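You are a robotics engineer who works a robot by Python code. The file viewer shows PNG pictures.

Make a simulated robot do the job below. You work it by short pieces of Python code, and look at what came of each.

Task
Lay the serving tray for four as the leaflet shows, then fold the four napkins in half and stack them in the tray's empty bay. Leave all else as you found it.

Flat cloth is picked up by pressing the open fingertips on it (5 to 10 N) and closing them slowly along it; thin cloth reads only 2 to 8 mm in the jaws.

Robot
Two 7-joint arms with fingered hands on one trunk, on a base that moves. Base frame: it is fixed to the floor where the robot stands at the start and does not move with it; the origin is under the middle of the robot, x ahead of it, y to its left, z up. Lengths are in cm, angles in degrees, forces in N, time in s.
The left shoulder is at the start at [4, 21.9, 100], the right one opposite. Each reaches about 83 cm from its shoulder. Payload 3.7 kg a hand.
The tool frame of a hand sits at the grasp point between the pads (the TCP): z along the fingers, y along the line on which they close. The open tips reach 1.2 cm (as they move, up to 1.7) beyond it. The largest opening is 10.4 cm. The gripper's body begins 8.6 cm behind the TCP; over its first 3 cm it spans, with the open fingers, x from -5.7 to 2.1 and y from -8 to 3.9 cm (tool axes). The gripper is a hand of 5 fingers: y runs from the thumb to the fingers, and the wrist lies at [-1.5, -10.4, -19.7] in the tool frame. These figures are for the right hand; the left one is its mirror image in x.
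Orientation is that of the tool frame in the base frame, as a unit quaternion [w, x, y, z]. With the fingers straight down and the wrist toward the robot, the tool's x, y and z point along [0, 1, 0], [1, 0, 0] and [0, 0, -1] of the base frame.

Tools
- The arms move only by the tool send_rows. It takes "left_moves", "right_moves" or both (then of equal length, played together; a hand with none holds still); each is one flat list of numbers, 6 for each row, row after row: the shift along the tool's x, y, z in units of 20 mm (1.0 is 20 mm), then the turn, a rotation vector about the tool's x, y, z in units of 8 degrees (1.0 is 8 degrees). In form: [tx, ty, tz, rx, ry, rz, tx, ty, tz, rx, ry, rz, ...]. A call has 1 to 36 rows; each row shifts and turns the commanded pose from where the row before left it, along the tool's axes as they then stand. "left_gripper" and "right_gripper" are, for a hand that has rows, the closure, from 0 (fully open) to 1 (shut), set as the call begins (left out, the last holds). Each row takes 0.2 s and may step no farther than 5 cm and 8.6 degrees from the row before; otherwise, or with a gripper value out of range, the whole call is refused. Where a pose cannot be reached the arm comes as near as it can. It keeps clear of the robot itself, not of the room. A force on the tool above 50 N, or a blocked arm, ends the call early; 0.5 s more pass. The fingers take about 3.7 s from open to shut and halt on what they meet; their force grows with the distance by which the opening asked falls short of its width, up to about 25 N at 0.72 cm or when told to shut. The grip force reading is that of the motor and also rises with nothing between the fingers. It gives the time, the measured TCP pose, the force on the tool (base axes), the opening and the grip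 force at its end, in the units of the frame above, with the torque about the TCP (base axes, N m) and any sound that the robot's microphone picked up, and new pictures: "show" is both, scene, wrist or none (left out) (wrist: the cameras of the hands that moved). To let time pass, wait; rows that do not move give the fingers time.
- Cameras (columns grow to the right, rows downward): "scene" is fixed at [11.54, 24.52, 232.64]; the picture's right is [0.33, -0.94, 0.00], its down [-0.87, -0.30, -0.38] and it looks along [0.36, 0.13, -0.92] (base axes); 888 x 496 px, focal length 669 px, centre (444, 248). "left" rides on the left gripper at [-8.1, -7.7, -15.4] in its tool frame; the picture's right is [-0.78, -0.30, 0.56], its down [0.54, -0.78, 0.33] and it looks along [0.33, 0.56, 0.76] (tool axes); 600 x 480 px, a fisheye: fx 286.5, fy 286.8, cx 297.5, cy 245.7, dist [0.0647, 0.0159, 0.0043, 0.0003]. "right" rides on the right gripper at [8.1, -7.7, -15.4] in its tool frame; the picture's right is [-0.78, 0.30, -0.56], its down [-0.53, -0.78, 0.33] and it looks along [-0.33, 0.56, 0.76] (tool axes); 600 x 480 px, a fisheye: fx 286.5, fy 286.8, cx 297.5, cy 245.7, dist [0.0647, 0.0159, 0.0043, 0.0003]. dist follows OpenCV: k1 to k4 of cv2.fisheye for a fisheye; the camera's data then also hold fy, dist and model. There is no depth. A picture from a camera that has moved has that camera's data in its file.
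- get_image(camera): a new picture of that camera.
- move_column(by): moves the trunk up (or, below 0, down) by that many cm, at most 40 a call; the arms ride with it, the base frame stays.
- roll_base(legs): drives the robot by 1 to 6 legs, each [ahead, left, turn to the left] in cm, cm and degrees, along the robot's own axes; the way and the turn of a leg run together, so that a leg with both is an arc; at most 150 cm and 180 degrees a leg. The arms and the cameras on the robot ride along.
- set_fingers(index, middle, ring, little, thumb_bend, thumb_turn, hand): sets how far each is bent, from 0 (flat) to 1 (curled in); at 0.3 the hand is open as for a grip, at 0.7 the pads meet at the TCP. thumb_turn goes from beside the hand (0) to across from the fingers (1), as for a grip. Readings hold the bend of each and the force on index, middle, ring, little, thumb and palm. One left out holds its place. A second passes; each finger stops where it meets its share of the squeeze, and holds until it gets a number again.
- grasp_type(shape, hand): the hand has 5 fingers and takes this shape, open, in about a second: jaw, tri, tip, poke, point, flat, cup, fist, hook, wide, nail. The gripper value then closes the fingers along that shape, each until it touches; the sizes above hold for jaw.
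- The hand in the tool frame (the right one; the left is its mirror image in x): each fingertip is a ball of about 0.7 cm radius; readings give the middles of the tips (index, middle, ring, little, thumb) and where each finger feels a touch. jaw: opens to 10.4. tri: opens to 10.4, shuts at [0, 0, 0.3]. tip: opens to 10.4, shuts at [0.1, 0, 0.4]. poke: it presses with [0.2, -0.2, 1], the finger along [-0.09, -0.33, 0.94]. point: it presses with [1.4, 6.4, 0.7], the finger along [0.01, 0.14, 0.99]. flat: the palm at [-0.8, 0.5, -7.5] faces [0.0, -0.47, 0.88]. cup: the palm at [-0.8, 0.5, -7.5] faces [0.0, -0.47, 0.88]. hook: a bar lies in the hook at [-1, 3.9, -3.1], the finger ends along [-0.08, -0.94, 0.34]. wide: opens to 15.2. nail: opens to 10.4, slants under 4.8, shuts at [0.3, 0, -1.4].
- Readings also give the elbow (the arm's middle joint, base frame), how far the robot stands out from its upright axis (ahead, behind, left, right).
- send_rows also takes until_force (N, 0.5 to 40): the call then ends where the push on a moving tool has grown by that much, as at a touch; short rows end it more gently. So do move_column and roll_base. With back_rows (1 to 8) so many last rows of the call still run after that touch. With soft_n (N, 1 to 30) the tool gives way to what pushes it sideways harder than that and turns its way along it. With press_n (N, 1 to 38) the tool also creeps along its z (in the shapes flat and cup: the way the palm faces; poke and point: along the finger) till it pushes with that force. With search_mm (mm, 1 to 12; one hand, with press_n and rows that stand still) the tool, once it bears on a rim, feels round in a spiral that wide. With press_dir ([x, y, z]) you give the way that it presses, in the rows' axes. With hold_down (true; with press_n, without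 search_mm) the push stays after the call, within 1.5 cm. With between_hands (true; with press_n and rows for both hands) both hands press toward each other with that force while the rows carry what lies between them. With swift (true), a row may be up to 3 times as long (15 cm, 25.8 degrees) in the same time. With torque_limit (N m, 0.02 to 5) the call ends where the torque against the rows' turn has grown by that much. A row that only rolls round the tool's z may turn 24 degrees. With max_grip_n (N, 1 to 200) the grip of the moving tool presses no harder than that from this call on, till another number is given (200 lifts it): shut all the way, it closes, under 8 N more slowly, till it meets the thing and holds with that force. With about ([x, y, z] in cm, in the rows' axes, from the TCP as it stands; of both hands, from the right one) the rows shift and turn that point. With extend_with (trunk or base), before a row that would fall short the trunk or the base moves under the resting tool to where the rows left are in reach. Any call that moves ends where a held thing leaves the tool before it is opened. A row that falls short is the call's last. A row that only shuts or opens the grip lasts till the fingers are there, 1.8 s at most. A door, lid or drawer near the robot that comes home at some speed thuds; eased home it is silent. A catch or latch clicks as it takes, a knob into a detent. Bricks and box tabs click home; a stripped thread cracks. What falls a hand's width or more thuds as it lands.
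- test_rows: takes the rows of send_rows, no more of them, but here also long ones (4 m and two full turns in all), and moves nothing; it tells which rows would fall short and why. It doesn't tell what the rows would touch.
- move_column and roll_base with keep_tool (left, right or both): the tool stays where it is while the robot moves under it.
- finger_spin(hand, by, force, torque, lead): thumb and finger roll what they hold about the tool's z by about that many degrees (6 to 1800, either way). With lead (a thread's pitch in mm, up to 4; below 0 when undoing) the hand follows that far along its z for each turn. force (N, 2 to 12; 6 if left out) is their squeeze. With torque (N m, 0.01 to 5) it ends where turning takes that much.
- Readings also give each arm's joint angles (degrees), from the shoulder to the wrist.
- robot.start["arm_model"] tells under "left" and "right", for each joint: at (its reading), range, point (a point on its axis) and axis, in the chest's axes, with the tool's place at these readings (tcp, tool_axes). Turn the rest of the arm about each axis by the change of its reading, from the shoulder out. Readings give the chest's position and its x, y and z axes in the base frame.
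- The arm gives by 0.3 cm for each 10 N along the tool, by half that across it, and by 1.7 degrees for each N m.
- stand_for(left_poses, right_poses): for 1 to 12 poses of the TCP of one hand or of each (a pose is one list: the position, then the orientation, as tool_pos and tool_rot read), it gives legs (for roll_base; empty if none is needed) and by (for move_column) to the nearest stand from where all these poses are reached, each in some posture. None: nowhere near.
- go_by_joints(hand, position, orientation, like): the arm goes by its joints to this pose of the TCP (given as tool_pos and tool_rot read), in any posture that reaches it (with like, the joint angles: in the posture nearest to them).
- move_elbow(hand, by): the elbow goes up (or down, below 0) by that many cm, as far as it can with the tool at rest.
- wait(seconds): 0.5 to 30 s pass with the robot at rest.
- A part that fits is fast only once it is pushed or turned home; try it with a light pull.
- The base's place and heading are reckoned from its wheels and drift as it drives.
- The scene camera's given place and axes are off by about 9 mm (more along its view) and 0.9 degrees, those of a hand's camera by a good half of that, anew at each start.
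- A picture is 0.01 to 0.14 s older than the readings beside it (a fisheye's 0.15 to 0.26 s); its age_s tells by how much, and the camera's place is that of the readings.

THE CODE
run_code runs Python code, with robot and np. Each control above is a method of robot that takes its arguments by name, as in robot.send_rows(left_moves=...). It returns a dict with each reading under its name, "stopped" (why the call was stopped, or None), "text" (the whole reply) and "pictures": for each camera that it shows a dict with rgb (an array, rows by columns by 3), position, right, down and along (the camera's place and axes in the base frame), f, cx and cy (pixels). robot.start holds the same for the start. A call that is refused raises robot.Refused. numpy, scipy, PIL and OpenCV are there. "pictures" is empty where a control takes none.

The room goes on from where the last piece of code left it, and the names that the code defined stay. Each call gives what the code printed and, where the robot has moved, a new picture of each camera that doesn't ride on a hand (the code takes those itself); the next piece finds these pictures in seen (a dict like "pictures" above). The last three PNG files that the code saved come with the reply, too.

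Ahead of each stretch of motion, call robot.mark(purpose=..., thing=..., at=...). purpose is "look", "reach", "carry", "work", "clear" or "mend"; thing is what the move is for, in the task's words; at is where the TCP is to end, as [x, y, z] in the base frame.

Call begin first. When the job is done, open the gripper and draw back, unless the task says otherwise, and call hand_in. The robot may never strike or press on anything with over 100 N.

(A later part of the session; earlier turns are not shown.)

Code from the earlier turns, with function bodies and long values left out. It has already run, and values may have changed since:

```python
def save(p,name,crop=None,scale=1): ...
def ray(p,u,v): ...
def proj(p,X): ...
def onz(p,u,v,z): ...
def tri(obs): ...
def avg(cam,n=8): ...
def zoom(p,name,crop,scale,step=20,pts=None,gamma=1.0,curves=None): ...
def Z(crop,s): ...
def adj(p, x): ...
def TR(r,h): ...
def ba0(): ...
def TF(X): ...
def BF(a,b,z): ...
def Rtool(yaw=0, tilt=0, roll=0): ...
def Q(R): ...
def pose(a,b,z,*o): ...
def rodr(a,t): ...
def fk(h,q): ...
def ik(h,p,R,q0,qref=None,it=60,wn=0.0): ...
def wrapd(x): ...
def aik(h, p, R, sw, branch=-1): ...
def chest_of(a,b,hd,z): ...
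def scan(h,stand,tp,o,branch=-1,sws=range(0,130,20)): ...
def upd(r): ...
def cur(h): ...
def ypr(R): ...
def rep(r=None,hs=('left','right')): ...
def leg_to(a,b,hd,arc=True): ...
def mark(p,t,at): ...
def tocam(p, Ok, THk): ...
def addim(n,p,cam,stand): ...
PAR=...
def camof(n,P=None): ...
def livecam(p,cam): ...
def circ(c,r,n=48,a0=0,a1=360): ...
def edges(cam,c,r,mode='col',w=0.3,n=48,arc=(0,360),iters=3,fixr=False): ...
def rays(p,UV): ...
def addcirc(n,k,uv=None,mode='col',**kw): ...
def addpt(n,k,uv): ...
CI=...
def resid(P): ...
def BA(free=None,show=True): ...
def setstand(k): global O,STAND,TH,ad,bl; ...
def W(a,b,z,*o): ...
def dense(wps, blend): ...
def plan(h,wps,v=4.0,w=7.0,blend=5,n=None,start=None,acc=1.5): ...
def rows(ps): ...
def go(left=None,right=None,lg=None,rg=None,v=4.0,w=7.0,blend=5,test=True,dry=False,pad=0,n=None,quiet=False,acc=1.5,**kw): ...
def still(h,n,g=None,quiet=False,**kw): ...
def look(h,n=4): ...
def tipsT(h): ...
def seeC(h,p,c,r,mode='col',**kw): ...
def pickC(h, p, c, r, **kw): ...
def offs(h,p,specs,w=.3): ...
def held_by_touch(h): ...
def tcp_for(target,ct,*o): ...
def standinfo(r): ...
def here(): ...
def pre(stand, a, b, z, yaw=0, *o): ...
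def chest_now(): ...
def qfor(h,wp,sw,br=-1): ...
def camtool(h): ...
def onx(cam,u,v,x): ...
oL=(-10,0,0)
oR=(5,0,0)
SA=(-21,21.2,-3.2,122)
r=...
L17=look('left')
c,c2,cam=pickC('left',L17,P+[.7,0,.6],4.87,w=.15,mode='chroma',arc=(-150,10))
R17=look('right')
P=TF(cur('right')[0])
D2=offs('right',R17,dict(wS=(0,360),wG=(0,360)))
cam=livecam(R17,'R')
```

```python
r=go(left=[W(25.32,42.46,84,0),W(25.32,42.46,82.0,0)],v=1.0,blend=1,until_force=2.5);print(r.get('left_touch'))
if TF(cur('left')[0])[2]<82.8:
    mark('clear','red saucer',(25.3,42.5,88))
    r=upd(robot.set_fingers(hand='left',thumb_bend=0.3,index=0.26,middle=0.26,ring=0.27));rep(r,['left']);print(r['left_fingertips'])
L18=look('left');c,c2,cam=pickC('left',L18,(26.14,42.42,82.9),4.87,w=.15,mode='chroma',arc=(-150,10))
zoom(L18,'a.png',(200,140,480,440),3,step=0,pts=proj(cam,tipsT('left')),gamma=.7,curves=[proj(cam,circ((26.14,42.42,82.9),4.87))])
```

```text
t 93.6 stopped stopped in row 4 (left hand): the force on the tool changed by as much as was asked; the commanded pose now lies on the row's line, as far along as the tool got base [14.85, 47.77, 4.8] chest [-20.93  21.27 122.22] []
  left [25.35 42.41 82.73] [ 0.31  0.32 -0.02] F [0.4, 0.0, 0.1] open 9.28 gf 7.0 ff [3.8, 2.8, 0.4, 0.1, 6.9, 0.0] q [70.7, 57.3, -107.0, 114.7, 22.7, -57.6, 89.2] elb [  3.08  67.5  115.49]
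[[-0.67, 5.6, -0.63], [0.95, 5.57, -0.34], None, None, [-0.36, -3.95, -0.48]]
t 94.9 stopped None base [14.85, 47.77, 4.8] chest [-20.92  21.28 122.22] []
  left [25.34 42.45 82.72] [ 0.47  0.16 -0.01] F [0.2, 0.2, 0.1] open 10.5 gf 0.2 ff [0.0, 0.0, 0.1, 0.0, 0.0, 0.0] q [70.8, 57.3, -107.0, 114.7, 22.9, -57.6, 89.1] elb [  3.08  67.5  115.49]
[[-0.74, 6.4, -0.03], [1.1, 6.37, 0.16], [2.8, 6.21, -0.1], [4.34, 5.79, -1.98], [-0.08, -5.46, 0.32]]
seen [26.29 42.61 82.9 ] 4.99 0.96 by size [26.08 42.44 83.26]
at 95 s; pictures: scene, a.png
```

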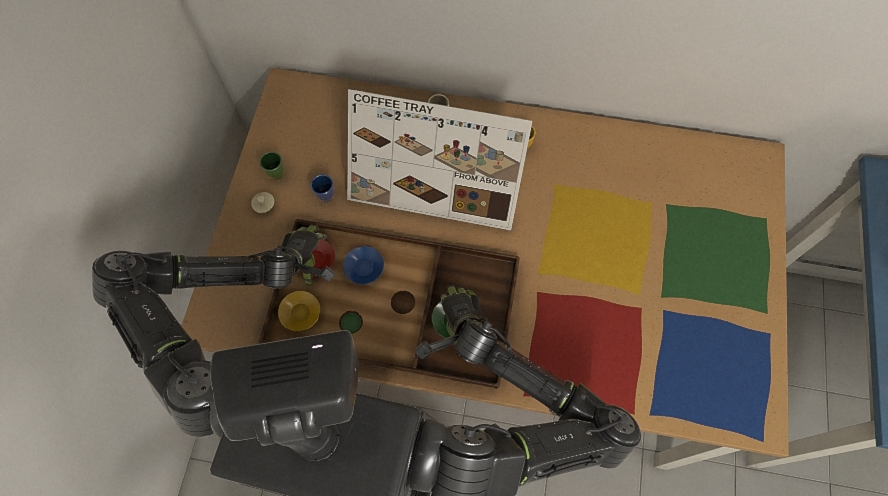

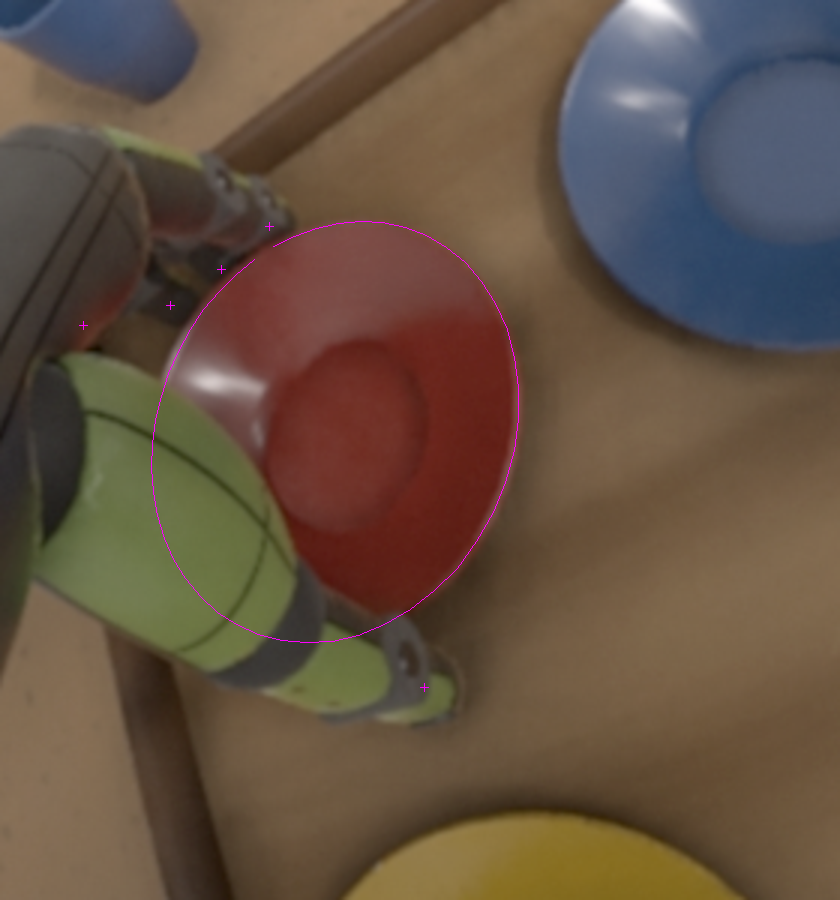

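```python
for h,tp,o in [('left',(11.7,30.5,86),(0,)),('left',(11.7,30.5,90),(20,)),('left',(11.7,30.5,90),(40,)),('left',(11.7,30.5,86),(30,)),('left',(11.7,30.5,90),(20,-10))]:
    print(h,tp,o,scan(h,SA,tp,o))
ctR,rr=held_by_touch('right');print(ctR,rr)
oR=(30,0,0);tgG=PAR['CwG'][:3]+D2[1];P=tcp_for([tgG[0],tgG[1],82.9],np.array([0.15,1.0,-.17]),*oR);print(P)
mark('carry','green saucer',P)
r=go(left=[W(25.65,42.45,84,0)],v=.8,quiet=True)
r=go(left=[W(25.65,42.45,91,0),W(43.6,44.5,91,0),W(43.6,44.5,89,0)],right=[W(P[0],P[1],87.5,*oR),W(P[0],P[1],85.6,*oR)],lg=0.2,v=3,acc=.8,blend=[3,1.5])
R18=look('right');Pn=TF(cur('right')[0])
c,c2,cam=pickC('right',R18,Pn+[.8,.6,.17],4.87,w=.15,mode='chroma',arc=(20,200))
zoom(R18,'b.png',(0,0,600,480),2,step=0,curves=[proj(cam,circ(c,4.88))]+[proj(cam,circ(PAR['C'+k][:3],PAR['C'+k][3])) for k in CI if k[0]=='w'],pts=proj(cam,tipsT('right')),gamma=.7)
L18=look('left');cam=livecam(L18,'L')
zoom(L18,'a.png',(0,0,600,480),2,step=0,curves=[proj(cam,circ(PAR[k],2.75)) for k in('PcupB','PcupG')],pts=proj(cam,tipsT('left')),gamma=.7)
print(r['left_fingertips'],r.get('right_touch'))
```

```text
left (11.7, 30.5, 86) (0,) [6, 6, 6, 6, 6, 6, 6]
left (11.7, 30.5, 90) (20,) [6, -1, -7, -8, -4, 6, 6]
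left (11.7, 30.5, 90) (40,) [2, -12, -20, -21, -14, -1, 7]
left (11.7, 30.5, 86) (30,) [13, 2, -6, -8, -4, 5, 13]
left (11.7, 30.5, 90) (20, -10) [-1, -8, -10, -5, 4, 8, 8]
[-0.61  1.01 -0.13] 4.786340356158276
[10.55 29.73 82.73]
t 99.5 stopped None base [14.85, 47.77, 4.8] chest [-20.8   21.45 121.98] []
  left [43.62 44.5  88.91] [-0.18 -0.09 -0.08] F [0.0, 0.2, 0.1] open 8.54 gf 0.1 ff [0.0, 0.0, 0.0, 0.1, 0.0, 0.0] q [82.3, 42.2, -102.6, 75.8, 57.5, -44.9, 54.8] elb [  9.76  61.37 118.31]
  right [10.57 29.72 85.56] [29.91  0.2  -0.16] F [-0.1, -0.1, -0.9] open 9.13 gf 7.0 ff [4.4, 2.2, 0.1, 0.0, 7.0, 0.0] q [36.9, 9.0, -79.9, 116.6, 8.8, -89.2, 54.7] elb [ 0.7  -5.04 96.99]
seen [11.36 30.05 85.73] 4.93 0.94 by size [11.23 30.08 85.91]
[[-0.56, 4.84, 0.47], [1.08, 4.93, 0.37], [2.74, 4.91, 0.06], [4.15, 4.83, -1.49], [-0.01, -4.92, 0.39]] [[0.45, 5.72, -0.16], [-0.98, 5.79, -0.23], None, None, [0.3, -3.72, -0.13]]
at 100 s; pictures: scene, b.png, a.png
```

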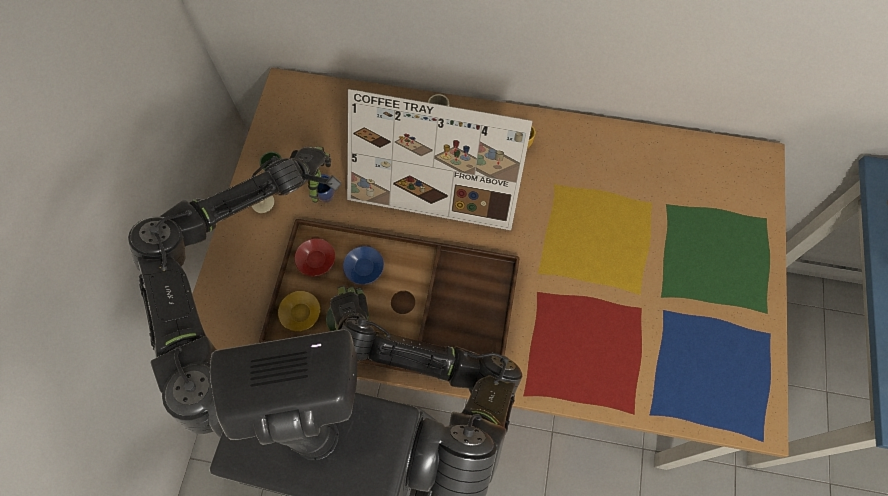

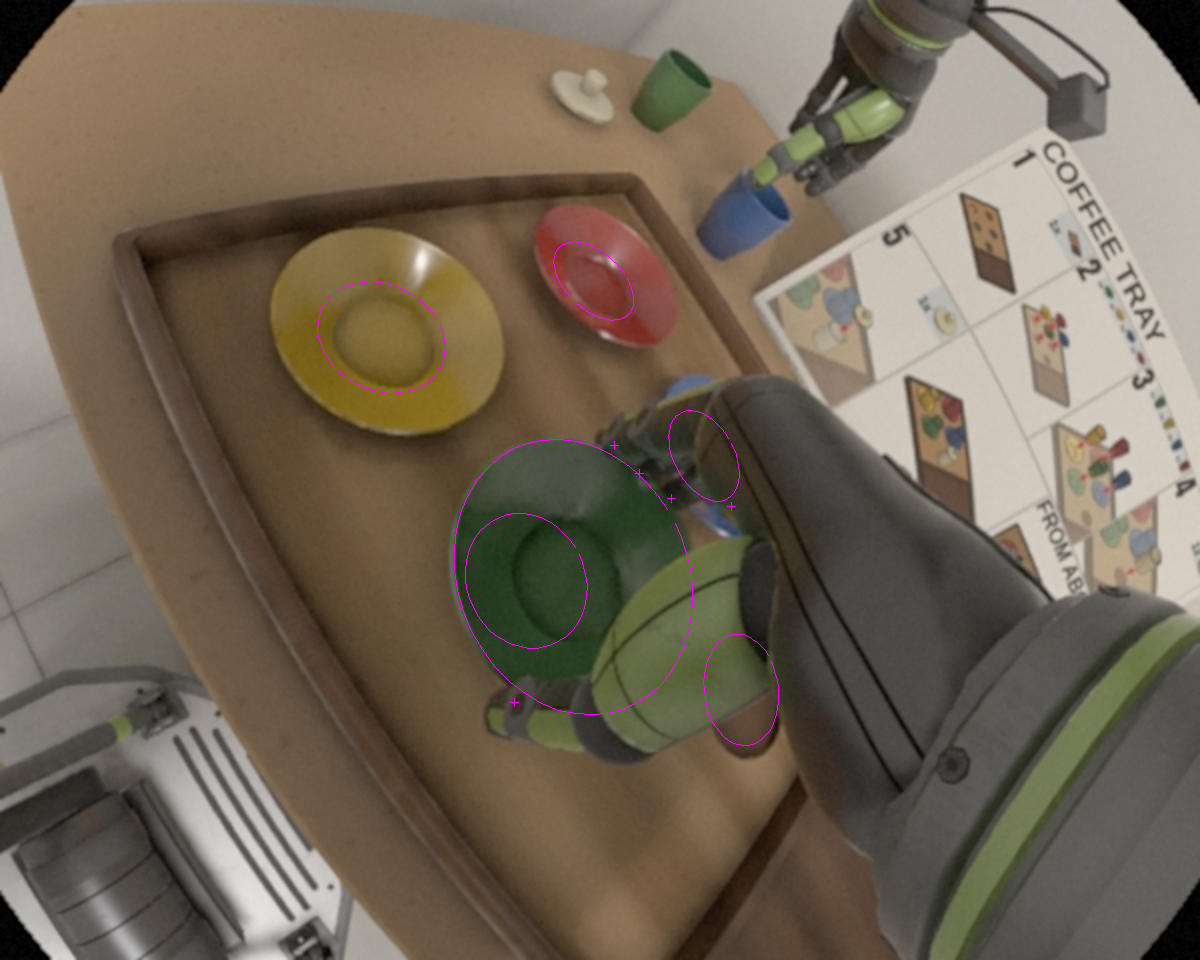

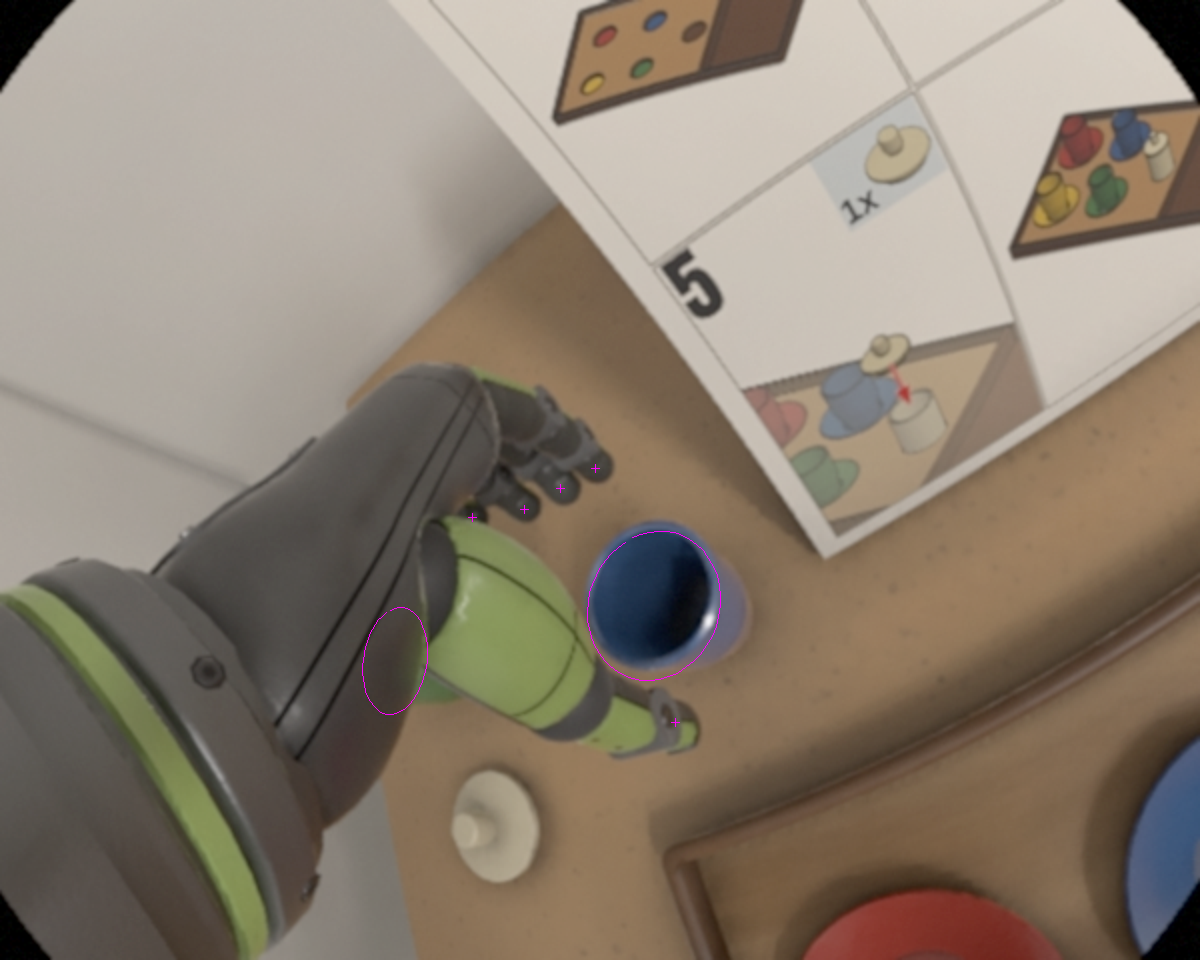

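```python
for k,arc in(('wY',(0,360)),('wR',(0,360))):
    cc,c2,_=pickC('right',R18,np.r_[PAR['C'+k][:2],82.9]+[-.4,0,0],4.88,w=.12,arc=arc,mode='chroma' if k=='wR' else 'col');print(k,cc-PAR['C'+k][:3],c2-PAR['C'+k][:3])
offs('right',R18,dict(wS=(170,260)))
print(tgG)
cB,c2,cam=pickC('left',L18,PAR['PcupB']+[.3,0,0],2.75,w=.12,mode='chroma',arc=(-30,110))
UV,cc,rr,g=edges(cam,PAR['PcupB']+[.3,0,0],2.4,'well',w=.15);print(cc,rr,g)
zoom(L18,'a.png',(280,245,390,355),8,step=0,curves=[proj(cam,circ(cc,rr)),proj(cam,circ(cc,2.75)),proj(cam,circ(np.r_[cc[:2],80.4],1.8))],gamma=.7)
```

```text
seen [11.66 42.24 82.9 ] 4.96 1.0 by size [11.47 42.09 83.2 ]
wY [-0.13 -0.31  1.51] [-0.32 -0.47  1.81]
seen [25.72 42.19 82.9 ] 4.9 0.9 by size [25.62 42.15 82.97]
wR [-0.09 -0.31  1.49] [-0.19 -0.35  1.56]
wS [-0.3  -0.67  0.  ] 0.0 1.0 48
[11.34 30.36 81.4 ]
seen [43.86 44.66 86.64] 2.67 1.0 by size [44.12 44.9  86.06]
[43.7  44.58 86.64] 2.457192430565082 1.0
at 100 s; pictures: a.png
```

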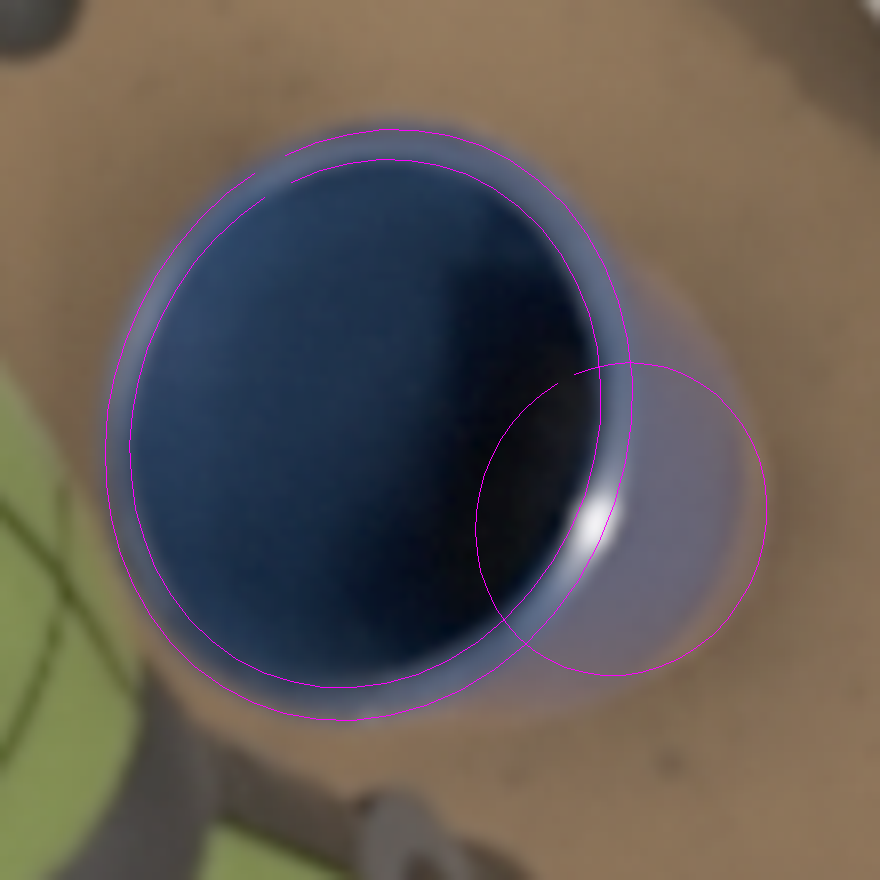

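```python
mark('carry','green saucer',(10.77,29.72,82.6))
r=go(right=[W(10.77,29.72,84,*oR),W(10.77,29.72,82.1,*oR)],left=[W(43.7,44.45,87,0),W(43.7,44.45,84.2,0)],v=1.2,blend=1,until_force=2.5);print(r.get('right_touch'))
if TF(cur('right')[0])[2]<83.0:
    mark('clear','green saucer',(10.8,29.7,88))
    r=upd(robot.set_fingers(hand='right',thumb_bend=0.3,index=0.22,middle=0.22,ring=0.24));rep(r,['right']);print(r['right_fingertips'])
R19=look('right');c,c2,cam=pickC('right',R19,(11.54,30.04,82.9),4.87,w=.15,mode='chroma',arc=(20,200))
zoom(R19,'b.png',(120,140,400,460),3,step=0,pts=proj(cam,tipsT('right')),gamma=.7,curves=[proj(cam,circ((11.54,30.04,82.9),4.87))])
L19=look('left');cam=livecam(L19,'L');zoom(L19,'a.png',(200,140,480,440),3,step=0,pts=proj(cam,tipsT('left')),gamma=.7,curves=[proj(cam,circ((43.7,44.58,86.64),2.8))])
```

```text
t 102.2 stopped stopped in row 5 (right hand): the force on the tool changed by as much as was asked; the commanded pose now lies on the row's line, as far along as the tool got base [14.85, 47.77, 4.8] chest [-20.82  21.45 122.22] []
  left [43.69 44.41 84.49] [-0.18 -0.09 -0.08] F [0.0, 0.1, 0.1] open 8.54 gf 0.2 ff [0.1, 0.0, 0.1, 0.0, 0.0, 0.0] q [76.8, 39.6, -102.4, 70.7, 53.9, -40.5, 56.4] elb [ 10.1  60.1 116. ]
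  right [10.75 29.73 82.35] [29.91 -0.1   0.21] F [0.1, -0.4, 0.6] open 9.13 gf 7.7 ff [4.7, 2.2, 0.2, 0.0, 7.0, 0.1] q [35.0, 10.3, -81.8, 112.1, 6.8, -83.0, 55.4] elb [-0.27 -5.59 96.61]
[[0.5, 5.67, -0.31], [-1.0, 5.77, -0.26], None, None, [0.32, -3.65, -0.12]]
t 103.4 stopped None base [14.85, 47.77, 4.8] chest [-20.82  21.46 122.22] []
  right [10.72 29.77 82.35] [29.91 -0.1   0.21] F [0.1, 0.0, -0.3] open 11.2 gf 0.1 ff [0.0, 0.0, 0.0, 0.1, 0.1, 0.0] q [35.0, 10.3, -81.8, 112.1, 6.8, -83.0, 55.4] elb [-0.27 -5.59 96.61]
[[0.74, 7.01, -0.23], [-1.08, 7.18, 0.09], [-2.81, 6.83, -0.31], [-4.29, 5.67, -1.9], [0.1, -5.72, 0.15]]
seen [11.33 30.01 82.9 ] 5.0 0.94 by size [11.03 30.08 83.32]
at 103 s; pictures: scene, b.png, a.png
```

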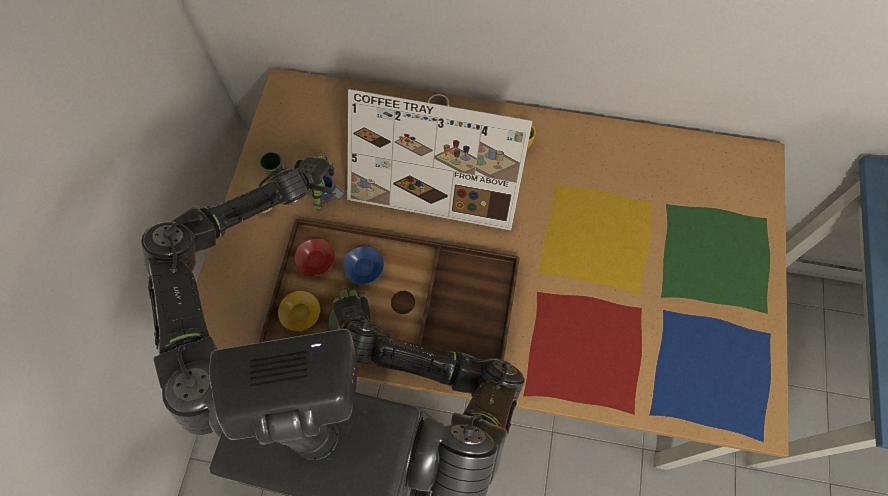

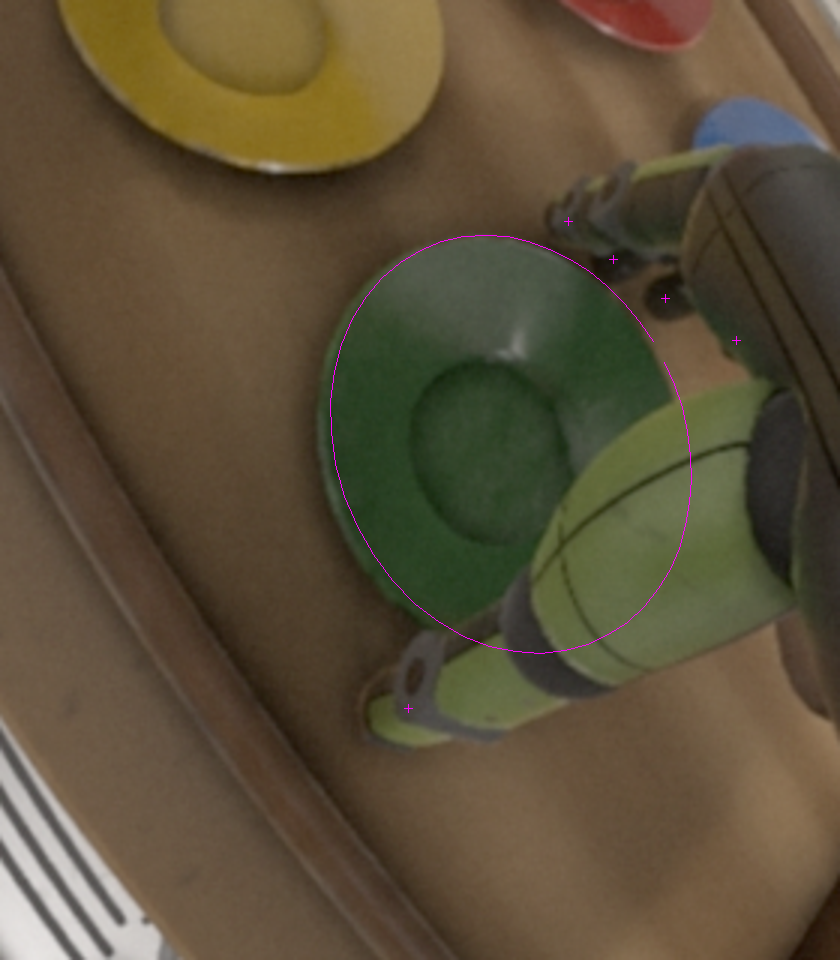

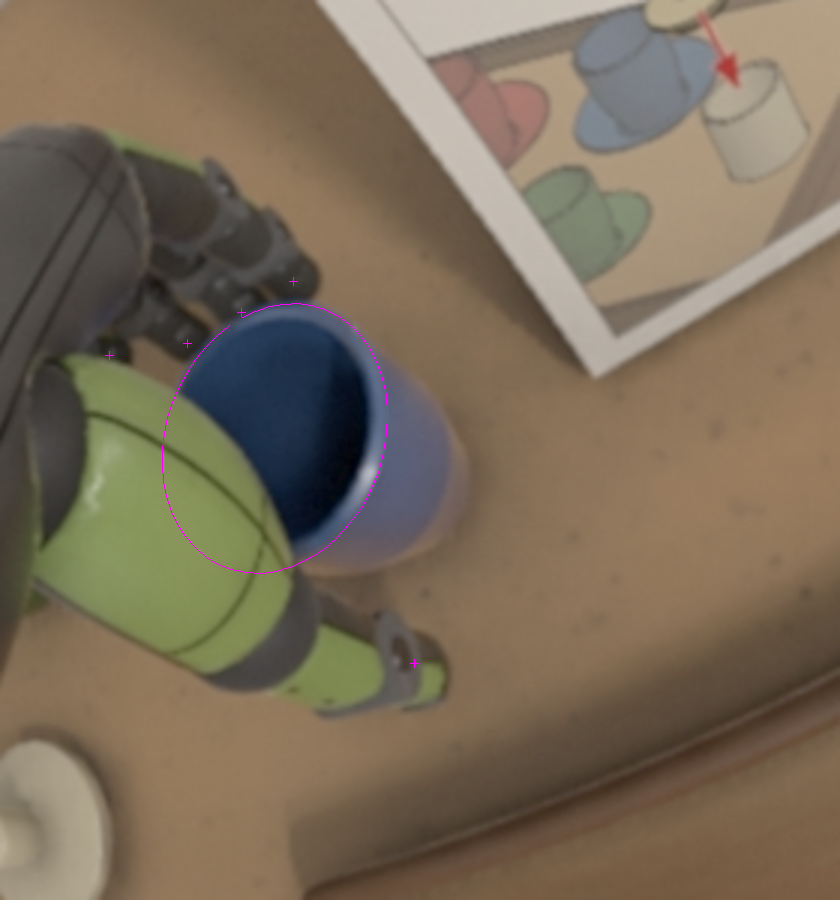

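```python
pl_=cur('left')
r=go(right=[W(10.6,29.7,89,*oR),W(16,5,93,35),W(22,-13,95,40)],left=[pl_],lg=0.62,max_grip_n=7,blend=[3,6]);print(r['left_fingertips'],r.get('left_touch'))
L19=look('left');cam=livecam(L19,'L');UV,cc,rr,g=edges(cam,(43.7,44.58,86.64),2.45,'well',w=.15,arc=(-170,10));print(cc,rr,g)
zoom(L19,'a.png',(200,140,480,440),3,step=0,pts=proj(cam,tipsT('left')),gamma=.7,curves=[proj(cam,circ(cc,rr))])
S19=avg('scene',6);Sc=camof('S0');zoom(S19,'b.png',(255,210,440,370),6,gamma=.8,curves=[proj(Sc,circ(np.r_[PAR['C'+k][:2],82.88],4.88)) for k in('wR','wB','wY','wG')])
```

```text
t 107.4 stopped None base [14.85, 47.77, 4.8] chest [-20.83  21.2  122.24] []
  left [43.66 44.44 84.5 ] [-0.18 -0.09 -0.08] F [-0.1, 0.1, 0.0] open 4.51 gf 7.2 ff [3.5, 2.7, 0.0, 0.0, 6.1, 0.1] q [76.7, 39.8, -102.4, 70.7, 53.9, -40.3, 56.3] elb [  9.99  60.21 116.02]
  right [ 22.17 -12.96  95.01] [39.98 -0.04  0.11] F [-0.1, 0.0, -0.2] open 11.41 gf 0.0 ff [0.0, 0.0, 0.0, 0.0, 0.1, 0.1] q [42.4, 74.4, -48.0, 107.2, 88.8, -53.5, -18.7] elb [-12.45 -31.4  115.81]
[[-0.69, 2.78, 0.37], [1.17, 2.86, 0.46], [2.67, 2.18, -0.04], [4.28, 2.49, -1.24], [0.01, -3.31, 0.26]] [[-0.58, 2.3, 0.35], [0.99, 2.42, 0.29], None, None, [0.1, -2.73, 0.16]]
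[43.44 44.55 86.64] 2.4468043515905045 1.0
at 107 s; pictures: scene, a.png, b.png
```

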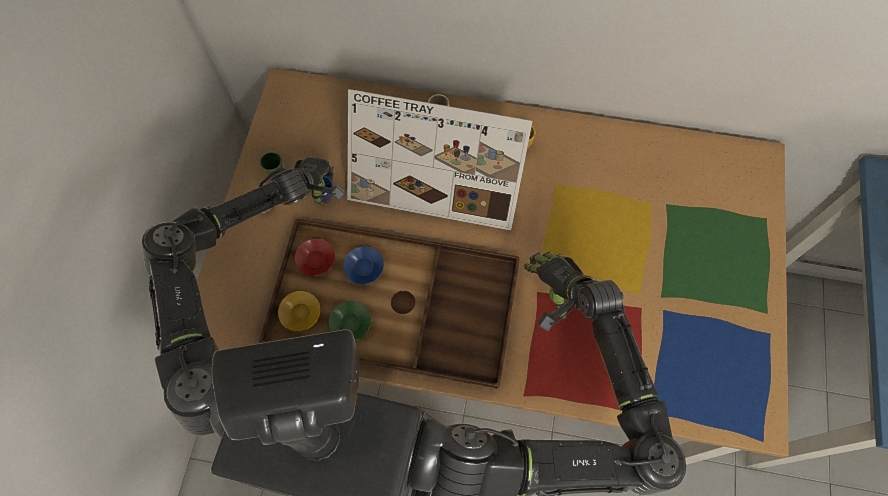

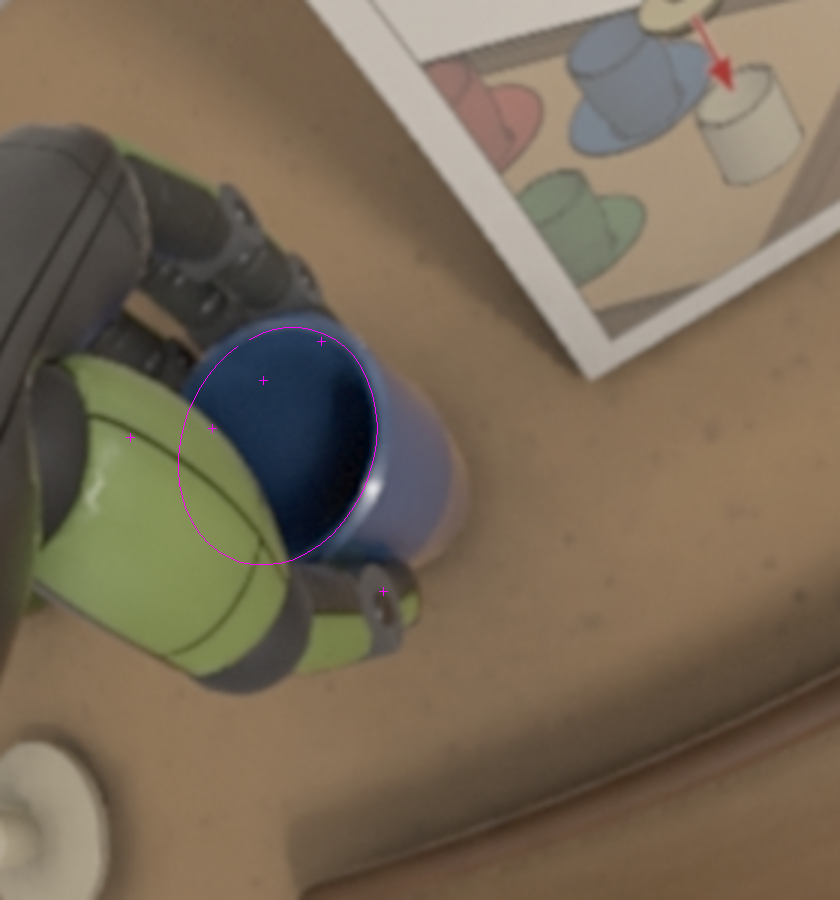

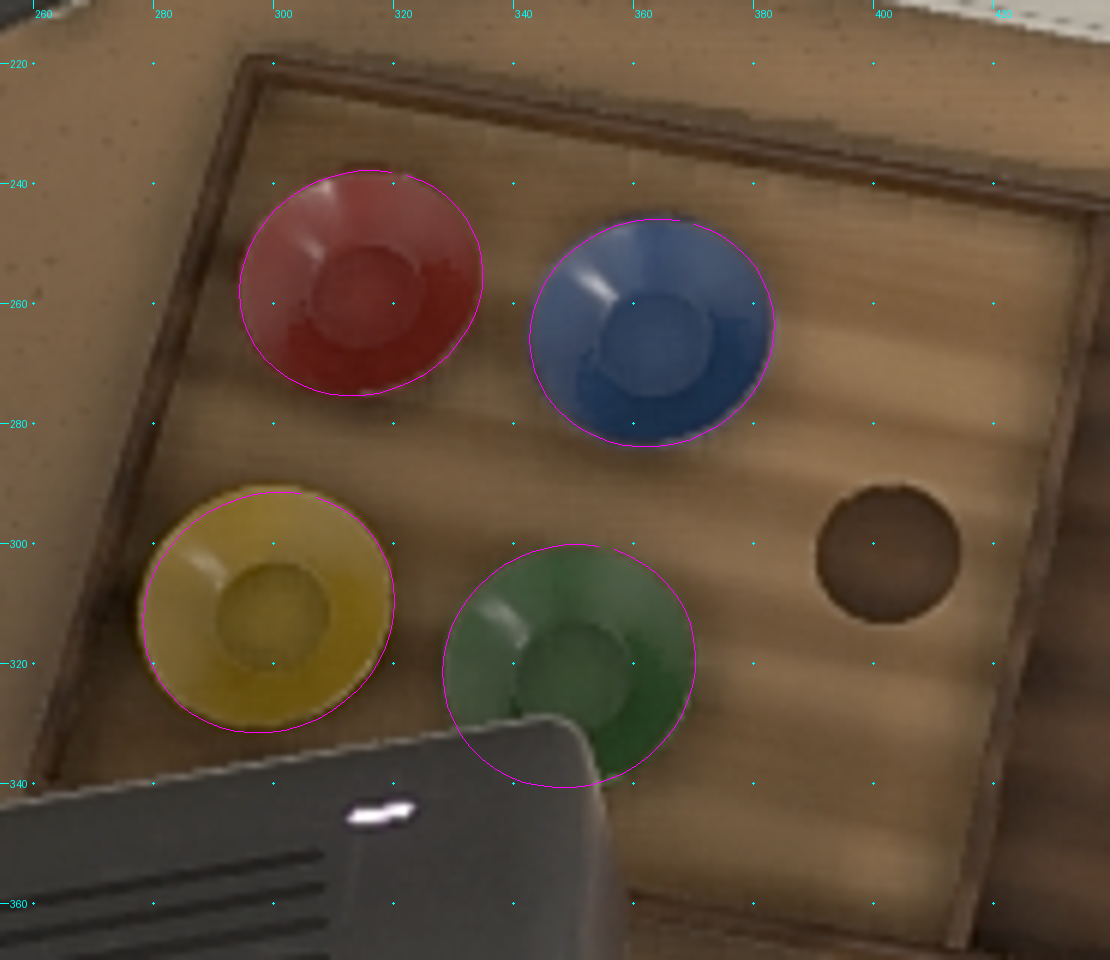

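```python
SAU={}
for k in('wR','wB','wY','wG'):
    UV,cc,rr,g=edges(dict(Sc,rgb=S19['rgb']),np.r_[PAR['C'+k][:2],82.88],4.88,'col' if k in('wB','wY') else 'chroma',w=.1,arc=(-90,90) if k=='wG' else (0,360),fixr=True);SAU[k]=cc;print(k,cc-PAR['C'+k][:3],g)
mark('carry','blue cup',(26.3,30.3,85.4))
r=go(left=[W(43.66,44.44,90,0),W(34,42,90,0),W(26.3,30.3,90,0),W(26.3,30.3,87.8,0)],v=3.5,acc=1,blend=[3,5,2]);print(r.get('left_touch'))
def cupin(h,p,arc):
    t,R=cur(h);cam=livecam(p,h[0].upper());UV,cc,rr,g=edges(cam,TF(t)+[0,0,2.15],2.45,'well',w=.2,arc=arc);print('cup rim',cc,round(rr,2),g,'tool',R.T@(BF(*cc)-t));return cc,cam
L20=look('left');cc,cam=cupin('left',L20,(-170,10))
zoom(L20,'a.png',(0,0,600,480),2,step=0,curves=[proj(cam,circ(cc,2.45))]+[proj(cam,circ(SAU[k],4.88)) for k in SAU]+[proj(cam,circ(PAR['CwS'][:3],2.87))],gamma=.7)
D=offs('left',L20,dict(wS=(0,360)))
c,c2,_=pickC('left',L20,SAU['wB']+[.3,0,0],4.88,w=.12,arc=(-180,0));print(SAU['wB'])
```

```text
wR [0.12 0.23 1.47] 0.9375
wB [0.08 0.09 1.46] 0.9791666666666666
wY [0.21 0.23 1.49] 0.9166666666666666
wG [-0.1   0.09  1.48] 1.0
t 110.3 stopped None base [14.85, 47.78, 4.9] chest [-20.87  21.15 122.22] []
  left [26.41 30.14 87.72] [0.47 0.17 0.15] F [0.2, 0.2, -0.8] open 4.41 gf 7.0 ff [4.1, 2.5, 0.0, 0.0, 6.0, 0.0] q [76.0, 38.0, -102.8, 114.1, 32.0, -74.8, 93.9] elb [ 10.47  59.42 115.49]
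[[-0.36, 2.28, 0.4], [0.86, 2.45, 0.41], None, None, [0.03, -2.73, 0.32]]
cup rim [26.16 30.31 89.87] 2.43 1.0 tool [ 0.18 -0.24 -2.15]
wS [ 0.36 -0.1   0.  ] 0.04 1.0 48
seen [26.13 30.46 82.88] 4.91 0.96 by size [26.07 30.41 83.02]
[25.85 30.59 82.88]
at 110 s; pictures: scene, a.png
```

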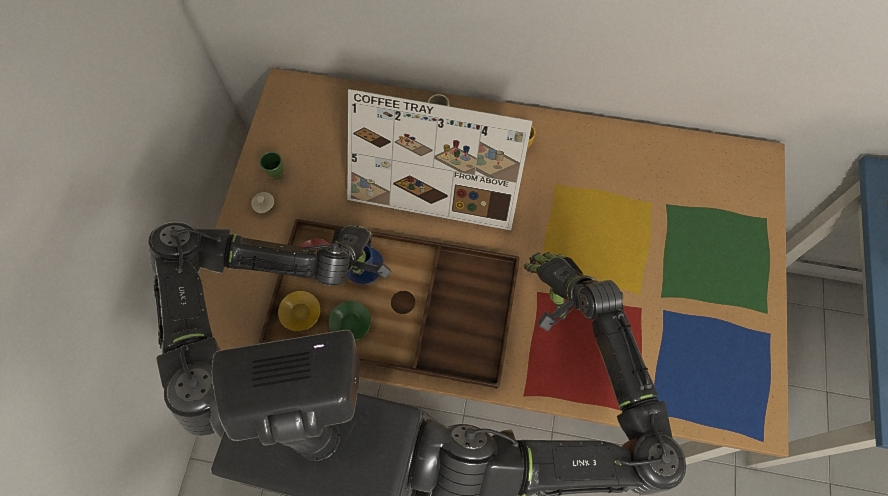

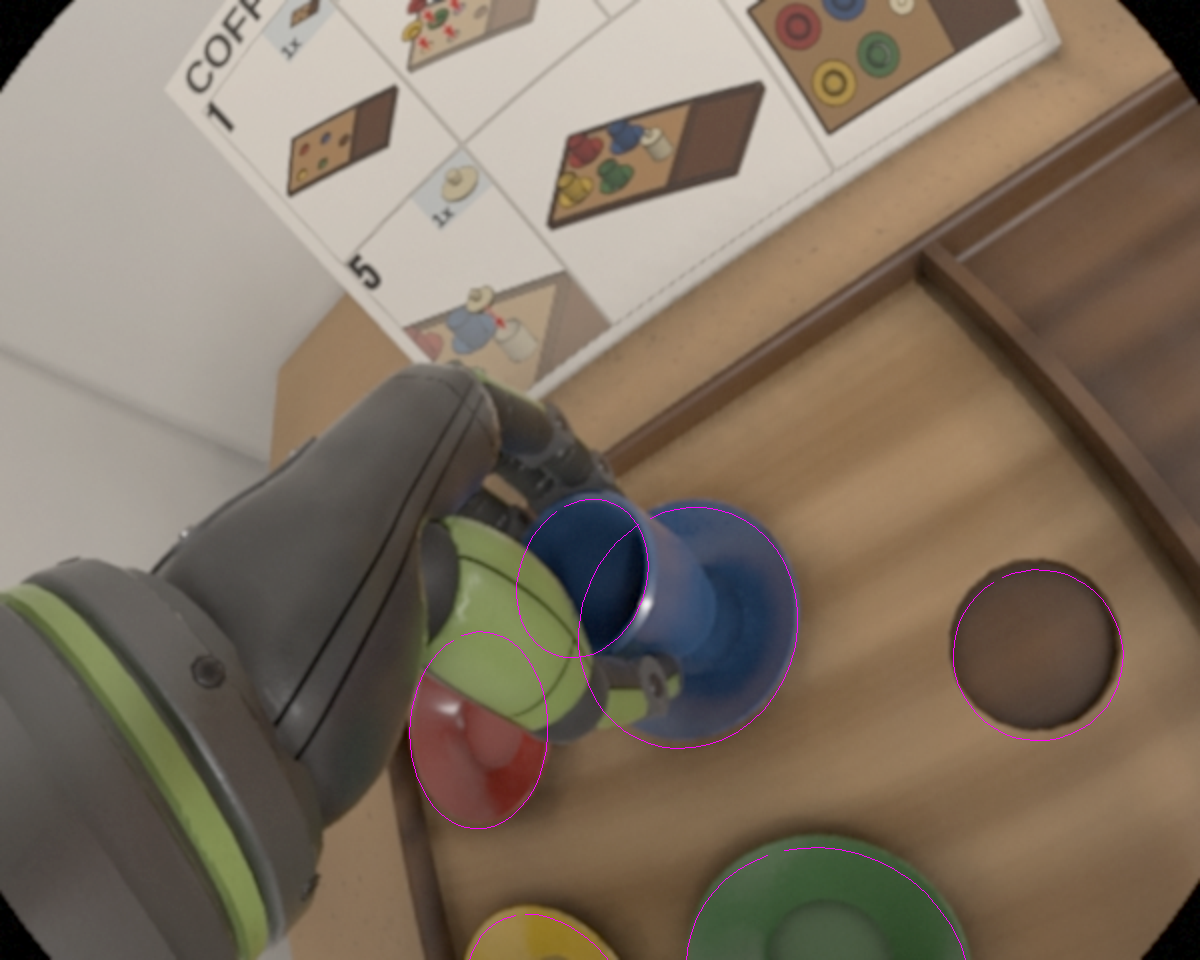

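```python
r=go(left=[W(26.36,30.3,86.5,0),W(26.36,30.3,84.8,0)],v=1.0,blend=1,until_force=2.5);print(r.get('left_touch'))
z=TF(cur('left')[0])[2]
if z<85.75:
    mark('clear','blue cup',(26.3,30.3,92))
    r=still('left',1,g=0.27)
    L21=look('left');cam=livecam(L21,'L');UV,cc,rr,g=edges(cam,(26.13,30.46,87.6),2.45,'well',w=.2,arc=(-170,10));print(cc,rr,g)
    mark('reach','green cup',(47.8,58.8,84.5))
    r=go(left=[W(26.3,30.3,92.5,0),W(33,47,92.5,5),W(47.8,58.8,92,10),W(47.8,58.8,89,10)],lg=0.2,blend=[3,6,2])
    L21=look('left');cam=livecam(L21,'L');UV,cG,rr,g=edges(cam,PAR['PcupG']+[.3,0,0],2.45,'well',w=.2);print(cG,rr,g)
    zoom(L21,'a.png',(200,140,480,440),3,step=0,pts=proj(cam,tipsT('left')),gamma=.7,curves=[proj(cam,circ(cG,rr))])
```

```text
t 112.0 stopped stopped in row 3 (left hand): the force on the tool changed by as much as was asked; the commanded pose now lies on the row's line, as far along as the tool got base [14.85, 47.77, 4.8] chest [-20.84  21.15 122.22] []
  left [26.34 30.27 85.51] [-0.1   0.18  0.31] F [0.1, 0.3, -0.3] open 4.44 gf 7.1 ff [4.0, 2.5, 0.0, 0.0, 6.3, 0.0] q [73.2, 37.6, -103.4, 112.1, 29.1, -72.9, 94.0] elb [ 10.17  59.3  114.19]
[[-0.42, 2.26, 0.41], [0.99, 2.29, 0.42], None, None, [0.05, -2.83, 0.25]]
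t 113.2 stopped None base [14.85, 47.77, 4.8] chest [-20.86  21.15 122.22] []
  left [26.31 30.29 85.55] [-0.1   0.18  0.31] F [0.2, 0.3, 0.1] open 7.77 gf 0.1 ff [0.0, 0.0, 0.0, 0.0, 0.0, 0.0] q [73.2, 37.6, -103.4, 112.1, 29.1, -72.9, 94.0] elb [ 10.17  59.3  114.19]
[26.08 30.58 87.6 ] 2.5019925010264297 1.0
t 116.5 stopped None base [14.85, 47.77, 4.9] chest [-20.86  21.26 122.2 ] []
  left [47.83 58.96 88.81] [ 9.94 -0.3  -0.36] F [0.1, 0.4, 0.1] open 8.47 gf 0.1 ff [0.0, 0.0, 0.0, 0.1, 0.0, 0.0] q [78.0, 43.5, -95.8, 50.3, 74.0, -39.9, 30.8] elb [  9.14  61.87 116.99]
[47.62 58.9  86.63] 2.505311956947783 1.0
at 116 s; pictures: scene, a.png
```

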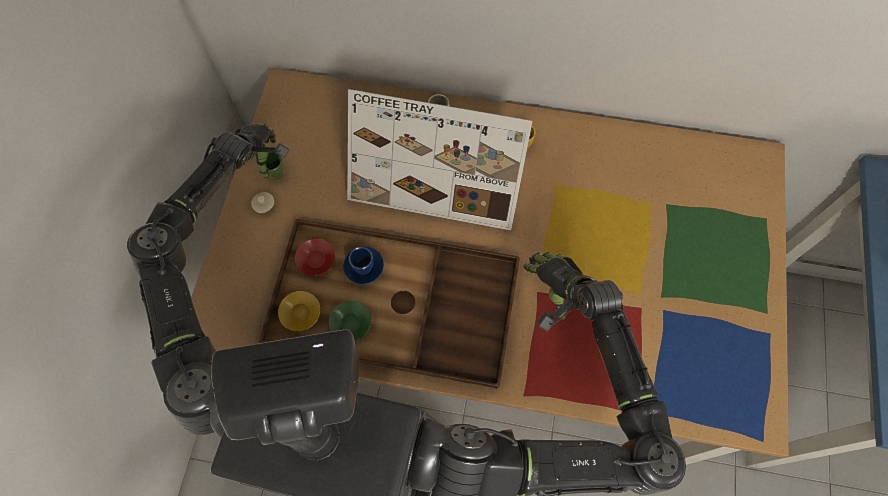

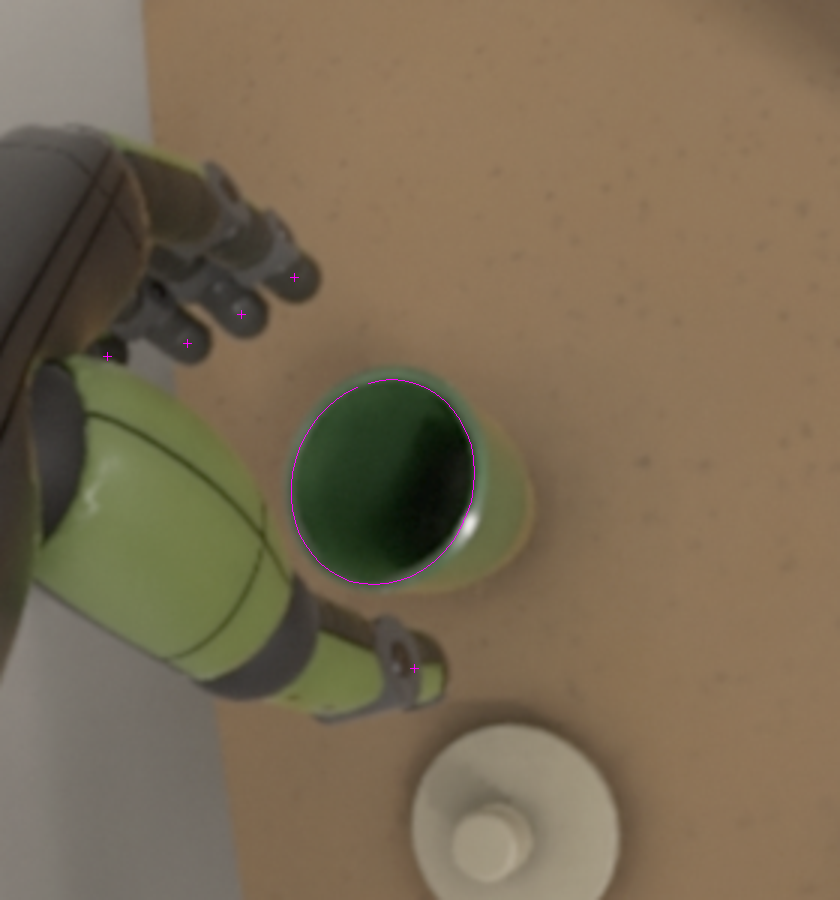

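```python
def pickcup(h,c,o,z=84.5,arc=None,g=0.62,force=7,rin=2.45,zr=86.64):
    sx=1 if h=='left' else -1
    P=tcp_for([c[0],c[1],z],np.array([0.15*sx,-0.15,0]),*o)
    r=go(**{h:[W(*P,*o)]},v=2,until_force=4)
    p=look(h);cam=livecam(p,h[0].upper());UV,cc,rr,gd=edges(cam,(c[0],c[1],zr),rin,'well',w=.2,arc=arc);print('check',cc,rr,gd)
    if r['stopped'] or np.linalg.norm(cc[:2]-c[:2])>0.7 or gd<.7:
        save(p,'a.png',scale=2);raise RuntimeError('moved')
    r=still(h,3,g=g,max_grip_n=force);print(r[h+'_fingertips'],r.get(h+'_touch'));return r
r=pickcup('left',cG,(10,0,0),arc=(-160,20))
for y in(-20,0,10,20):
    print(y,scan('left',SA,(12.2,30.4,90),(y,)));go(left=[W(47.75,58.8,89.5,10),W(17,45,89,y/2),W(12.2,30.4,88.5,y),W(12.2,30.4,85.5,y),W(12.2,30.4,90,y)],dry=True,blend=[3,6,1,0.1])
```

```text
t 118.7 stopped None base [14.85, 47.77, 4.8] chest [-20.83  21.25 122.2 ] []
  left [47.86 58.73 84.42] [9.94 0.12 0.23] F [0.3, 0.4, 0.2] open 8.47 gf 0.2 ff [0.0, 0.0, 0.0, 0.0, 0.0, 0.1] q [72.9, 40.0, -95.1, 44.7, 73.1, -35.1, 30.3] elb [  9.63  60.38 114.59]
check [47.77 58.78 86.64] 2.477212851869325 1.0
t 120.2 stopped None base [14.85, 47.77, 4.8] chest [-20.83  21.26 122.2 ] []
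  left [47.85 58.75 84.39] [9.94 0.12 0.23] F [0.2, 0.5, 0.2] open 4.65 gf 6.6 ff [3.5, 2.3, 0.0, 0.1, 5.5, 0.0] q [72.9, 40.0, -95.2, 44.7, 73.1, -35.1, 30.4] elb [  9.63  60.38 114.59]
[[-0.57, 3.08, 0.38], [1.15, 3.03, 0.31], [2.72, 2.55, 0.01], [4.2, 2.73, -1.15], [0.01, -3.14, 0.34]] [[-0.46, 2.6, 0.33], [0.97, 2.53, 0.3], None, None, [0.06, -2.52, 0.22]]
-20 [2, 2, 2, 2, 2, 2, 2]
18 every row is in reach
0 [2, 2, 2, 2, 2, 2, 2]
18 every row is in reach
10 [4, 4, 0, 0, 4, 4, 4]
18 every row is in reach
20 [6, 0, -7, -8, -3, 6, 6]
18 every row is in reach
at 120 s; pictures: scene
```

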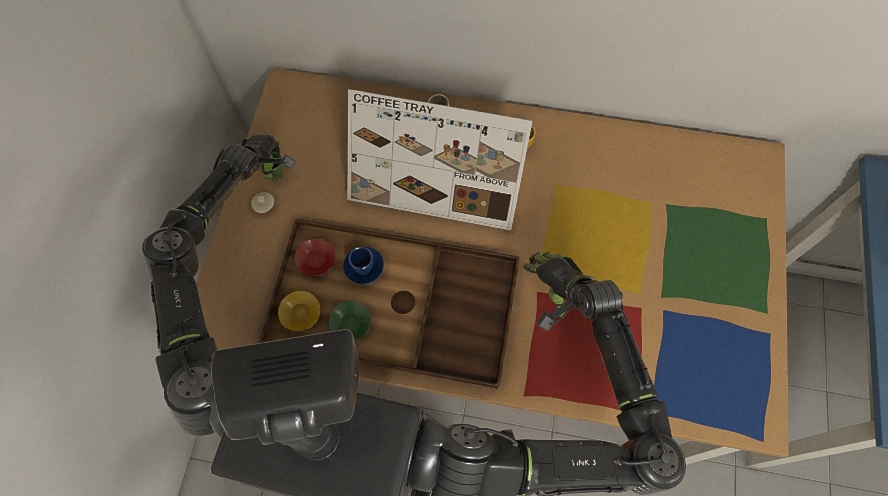

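```python
mark('carry','green cup',(12.1,30.3,85.4))
r=go(left=[W(47.85,58.75,90,10),W(17,46,89,0),W(12.0,30.35,88.8,-8),W(12.0,30.35,87.4,-8)],v=3.5,acc=1,blend=[3,7,1.5]);print(r.get('left_touch'))
L22=look('left');cc,cam=cupin('left',L22,(-170,10))
zoom(L22,'a.png',(0,0,600,480),2,step=0,curves=[proj(cam,circ(cc,2.45))]+[proj(cam,circ(SAU[k],4.88)) for k in SAU]+[proj(cam,circ(PAR['CwS'][:3],2.87))],gamma=.7)
D=offs('left',L22,dict(wS=(0,360)))
c,c2,_=pickC('left',L22,SAU['wG']+[.3,0,0],4.88,w=.12,arc=(-180,0),mode='chroma');print(SAU['wG'])
```

```text
t 124.5 stopped None base [14.85, 47.77, 4.9] chest [-20.94  21.18 122.21] []
  left [12.02 30.17 87.59] [-7.81 -0.16 -0.16] F [-0.1, 0.2, -0.7] open 4.48 gf 7.2 ff [4.1, 2.0, 0.0, 0.0, 5.9, 0.0] q [65.4, 42.8, -105.3, 139.4, 17.1, -89.1, 98.9] elb [  7.38  61.71 111.61]
[[-0.53, 2.55, 0.37], [1.01, 2.49, 0.37], None, None, [0.14, -2.53, 0.36]]
cup rim [12.14 30.32 89.74] 2.42 1.0 tool [ 0.15  0.09 -2.15]
wS [ 0.51 -0.13  0.  ] 0.06 1.0 48
seen [12.02 30.41 82.88] 4.87 0.96 by size [12.04 30.42 82.85]
[11.65 30.64 82.88]
at 124 s; pictures: scene, a.png
```

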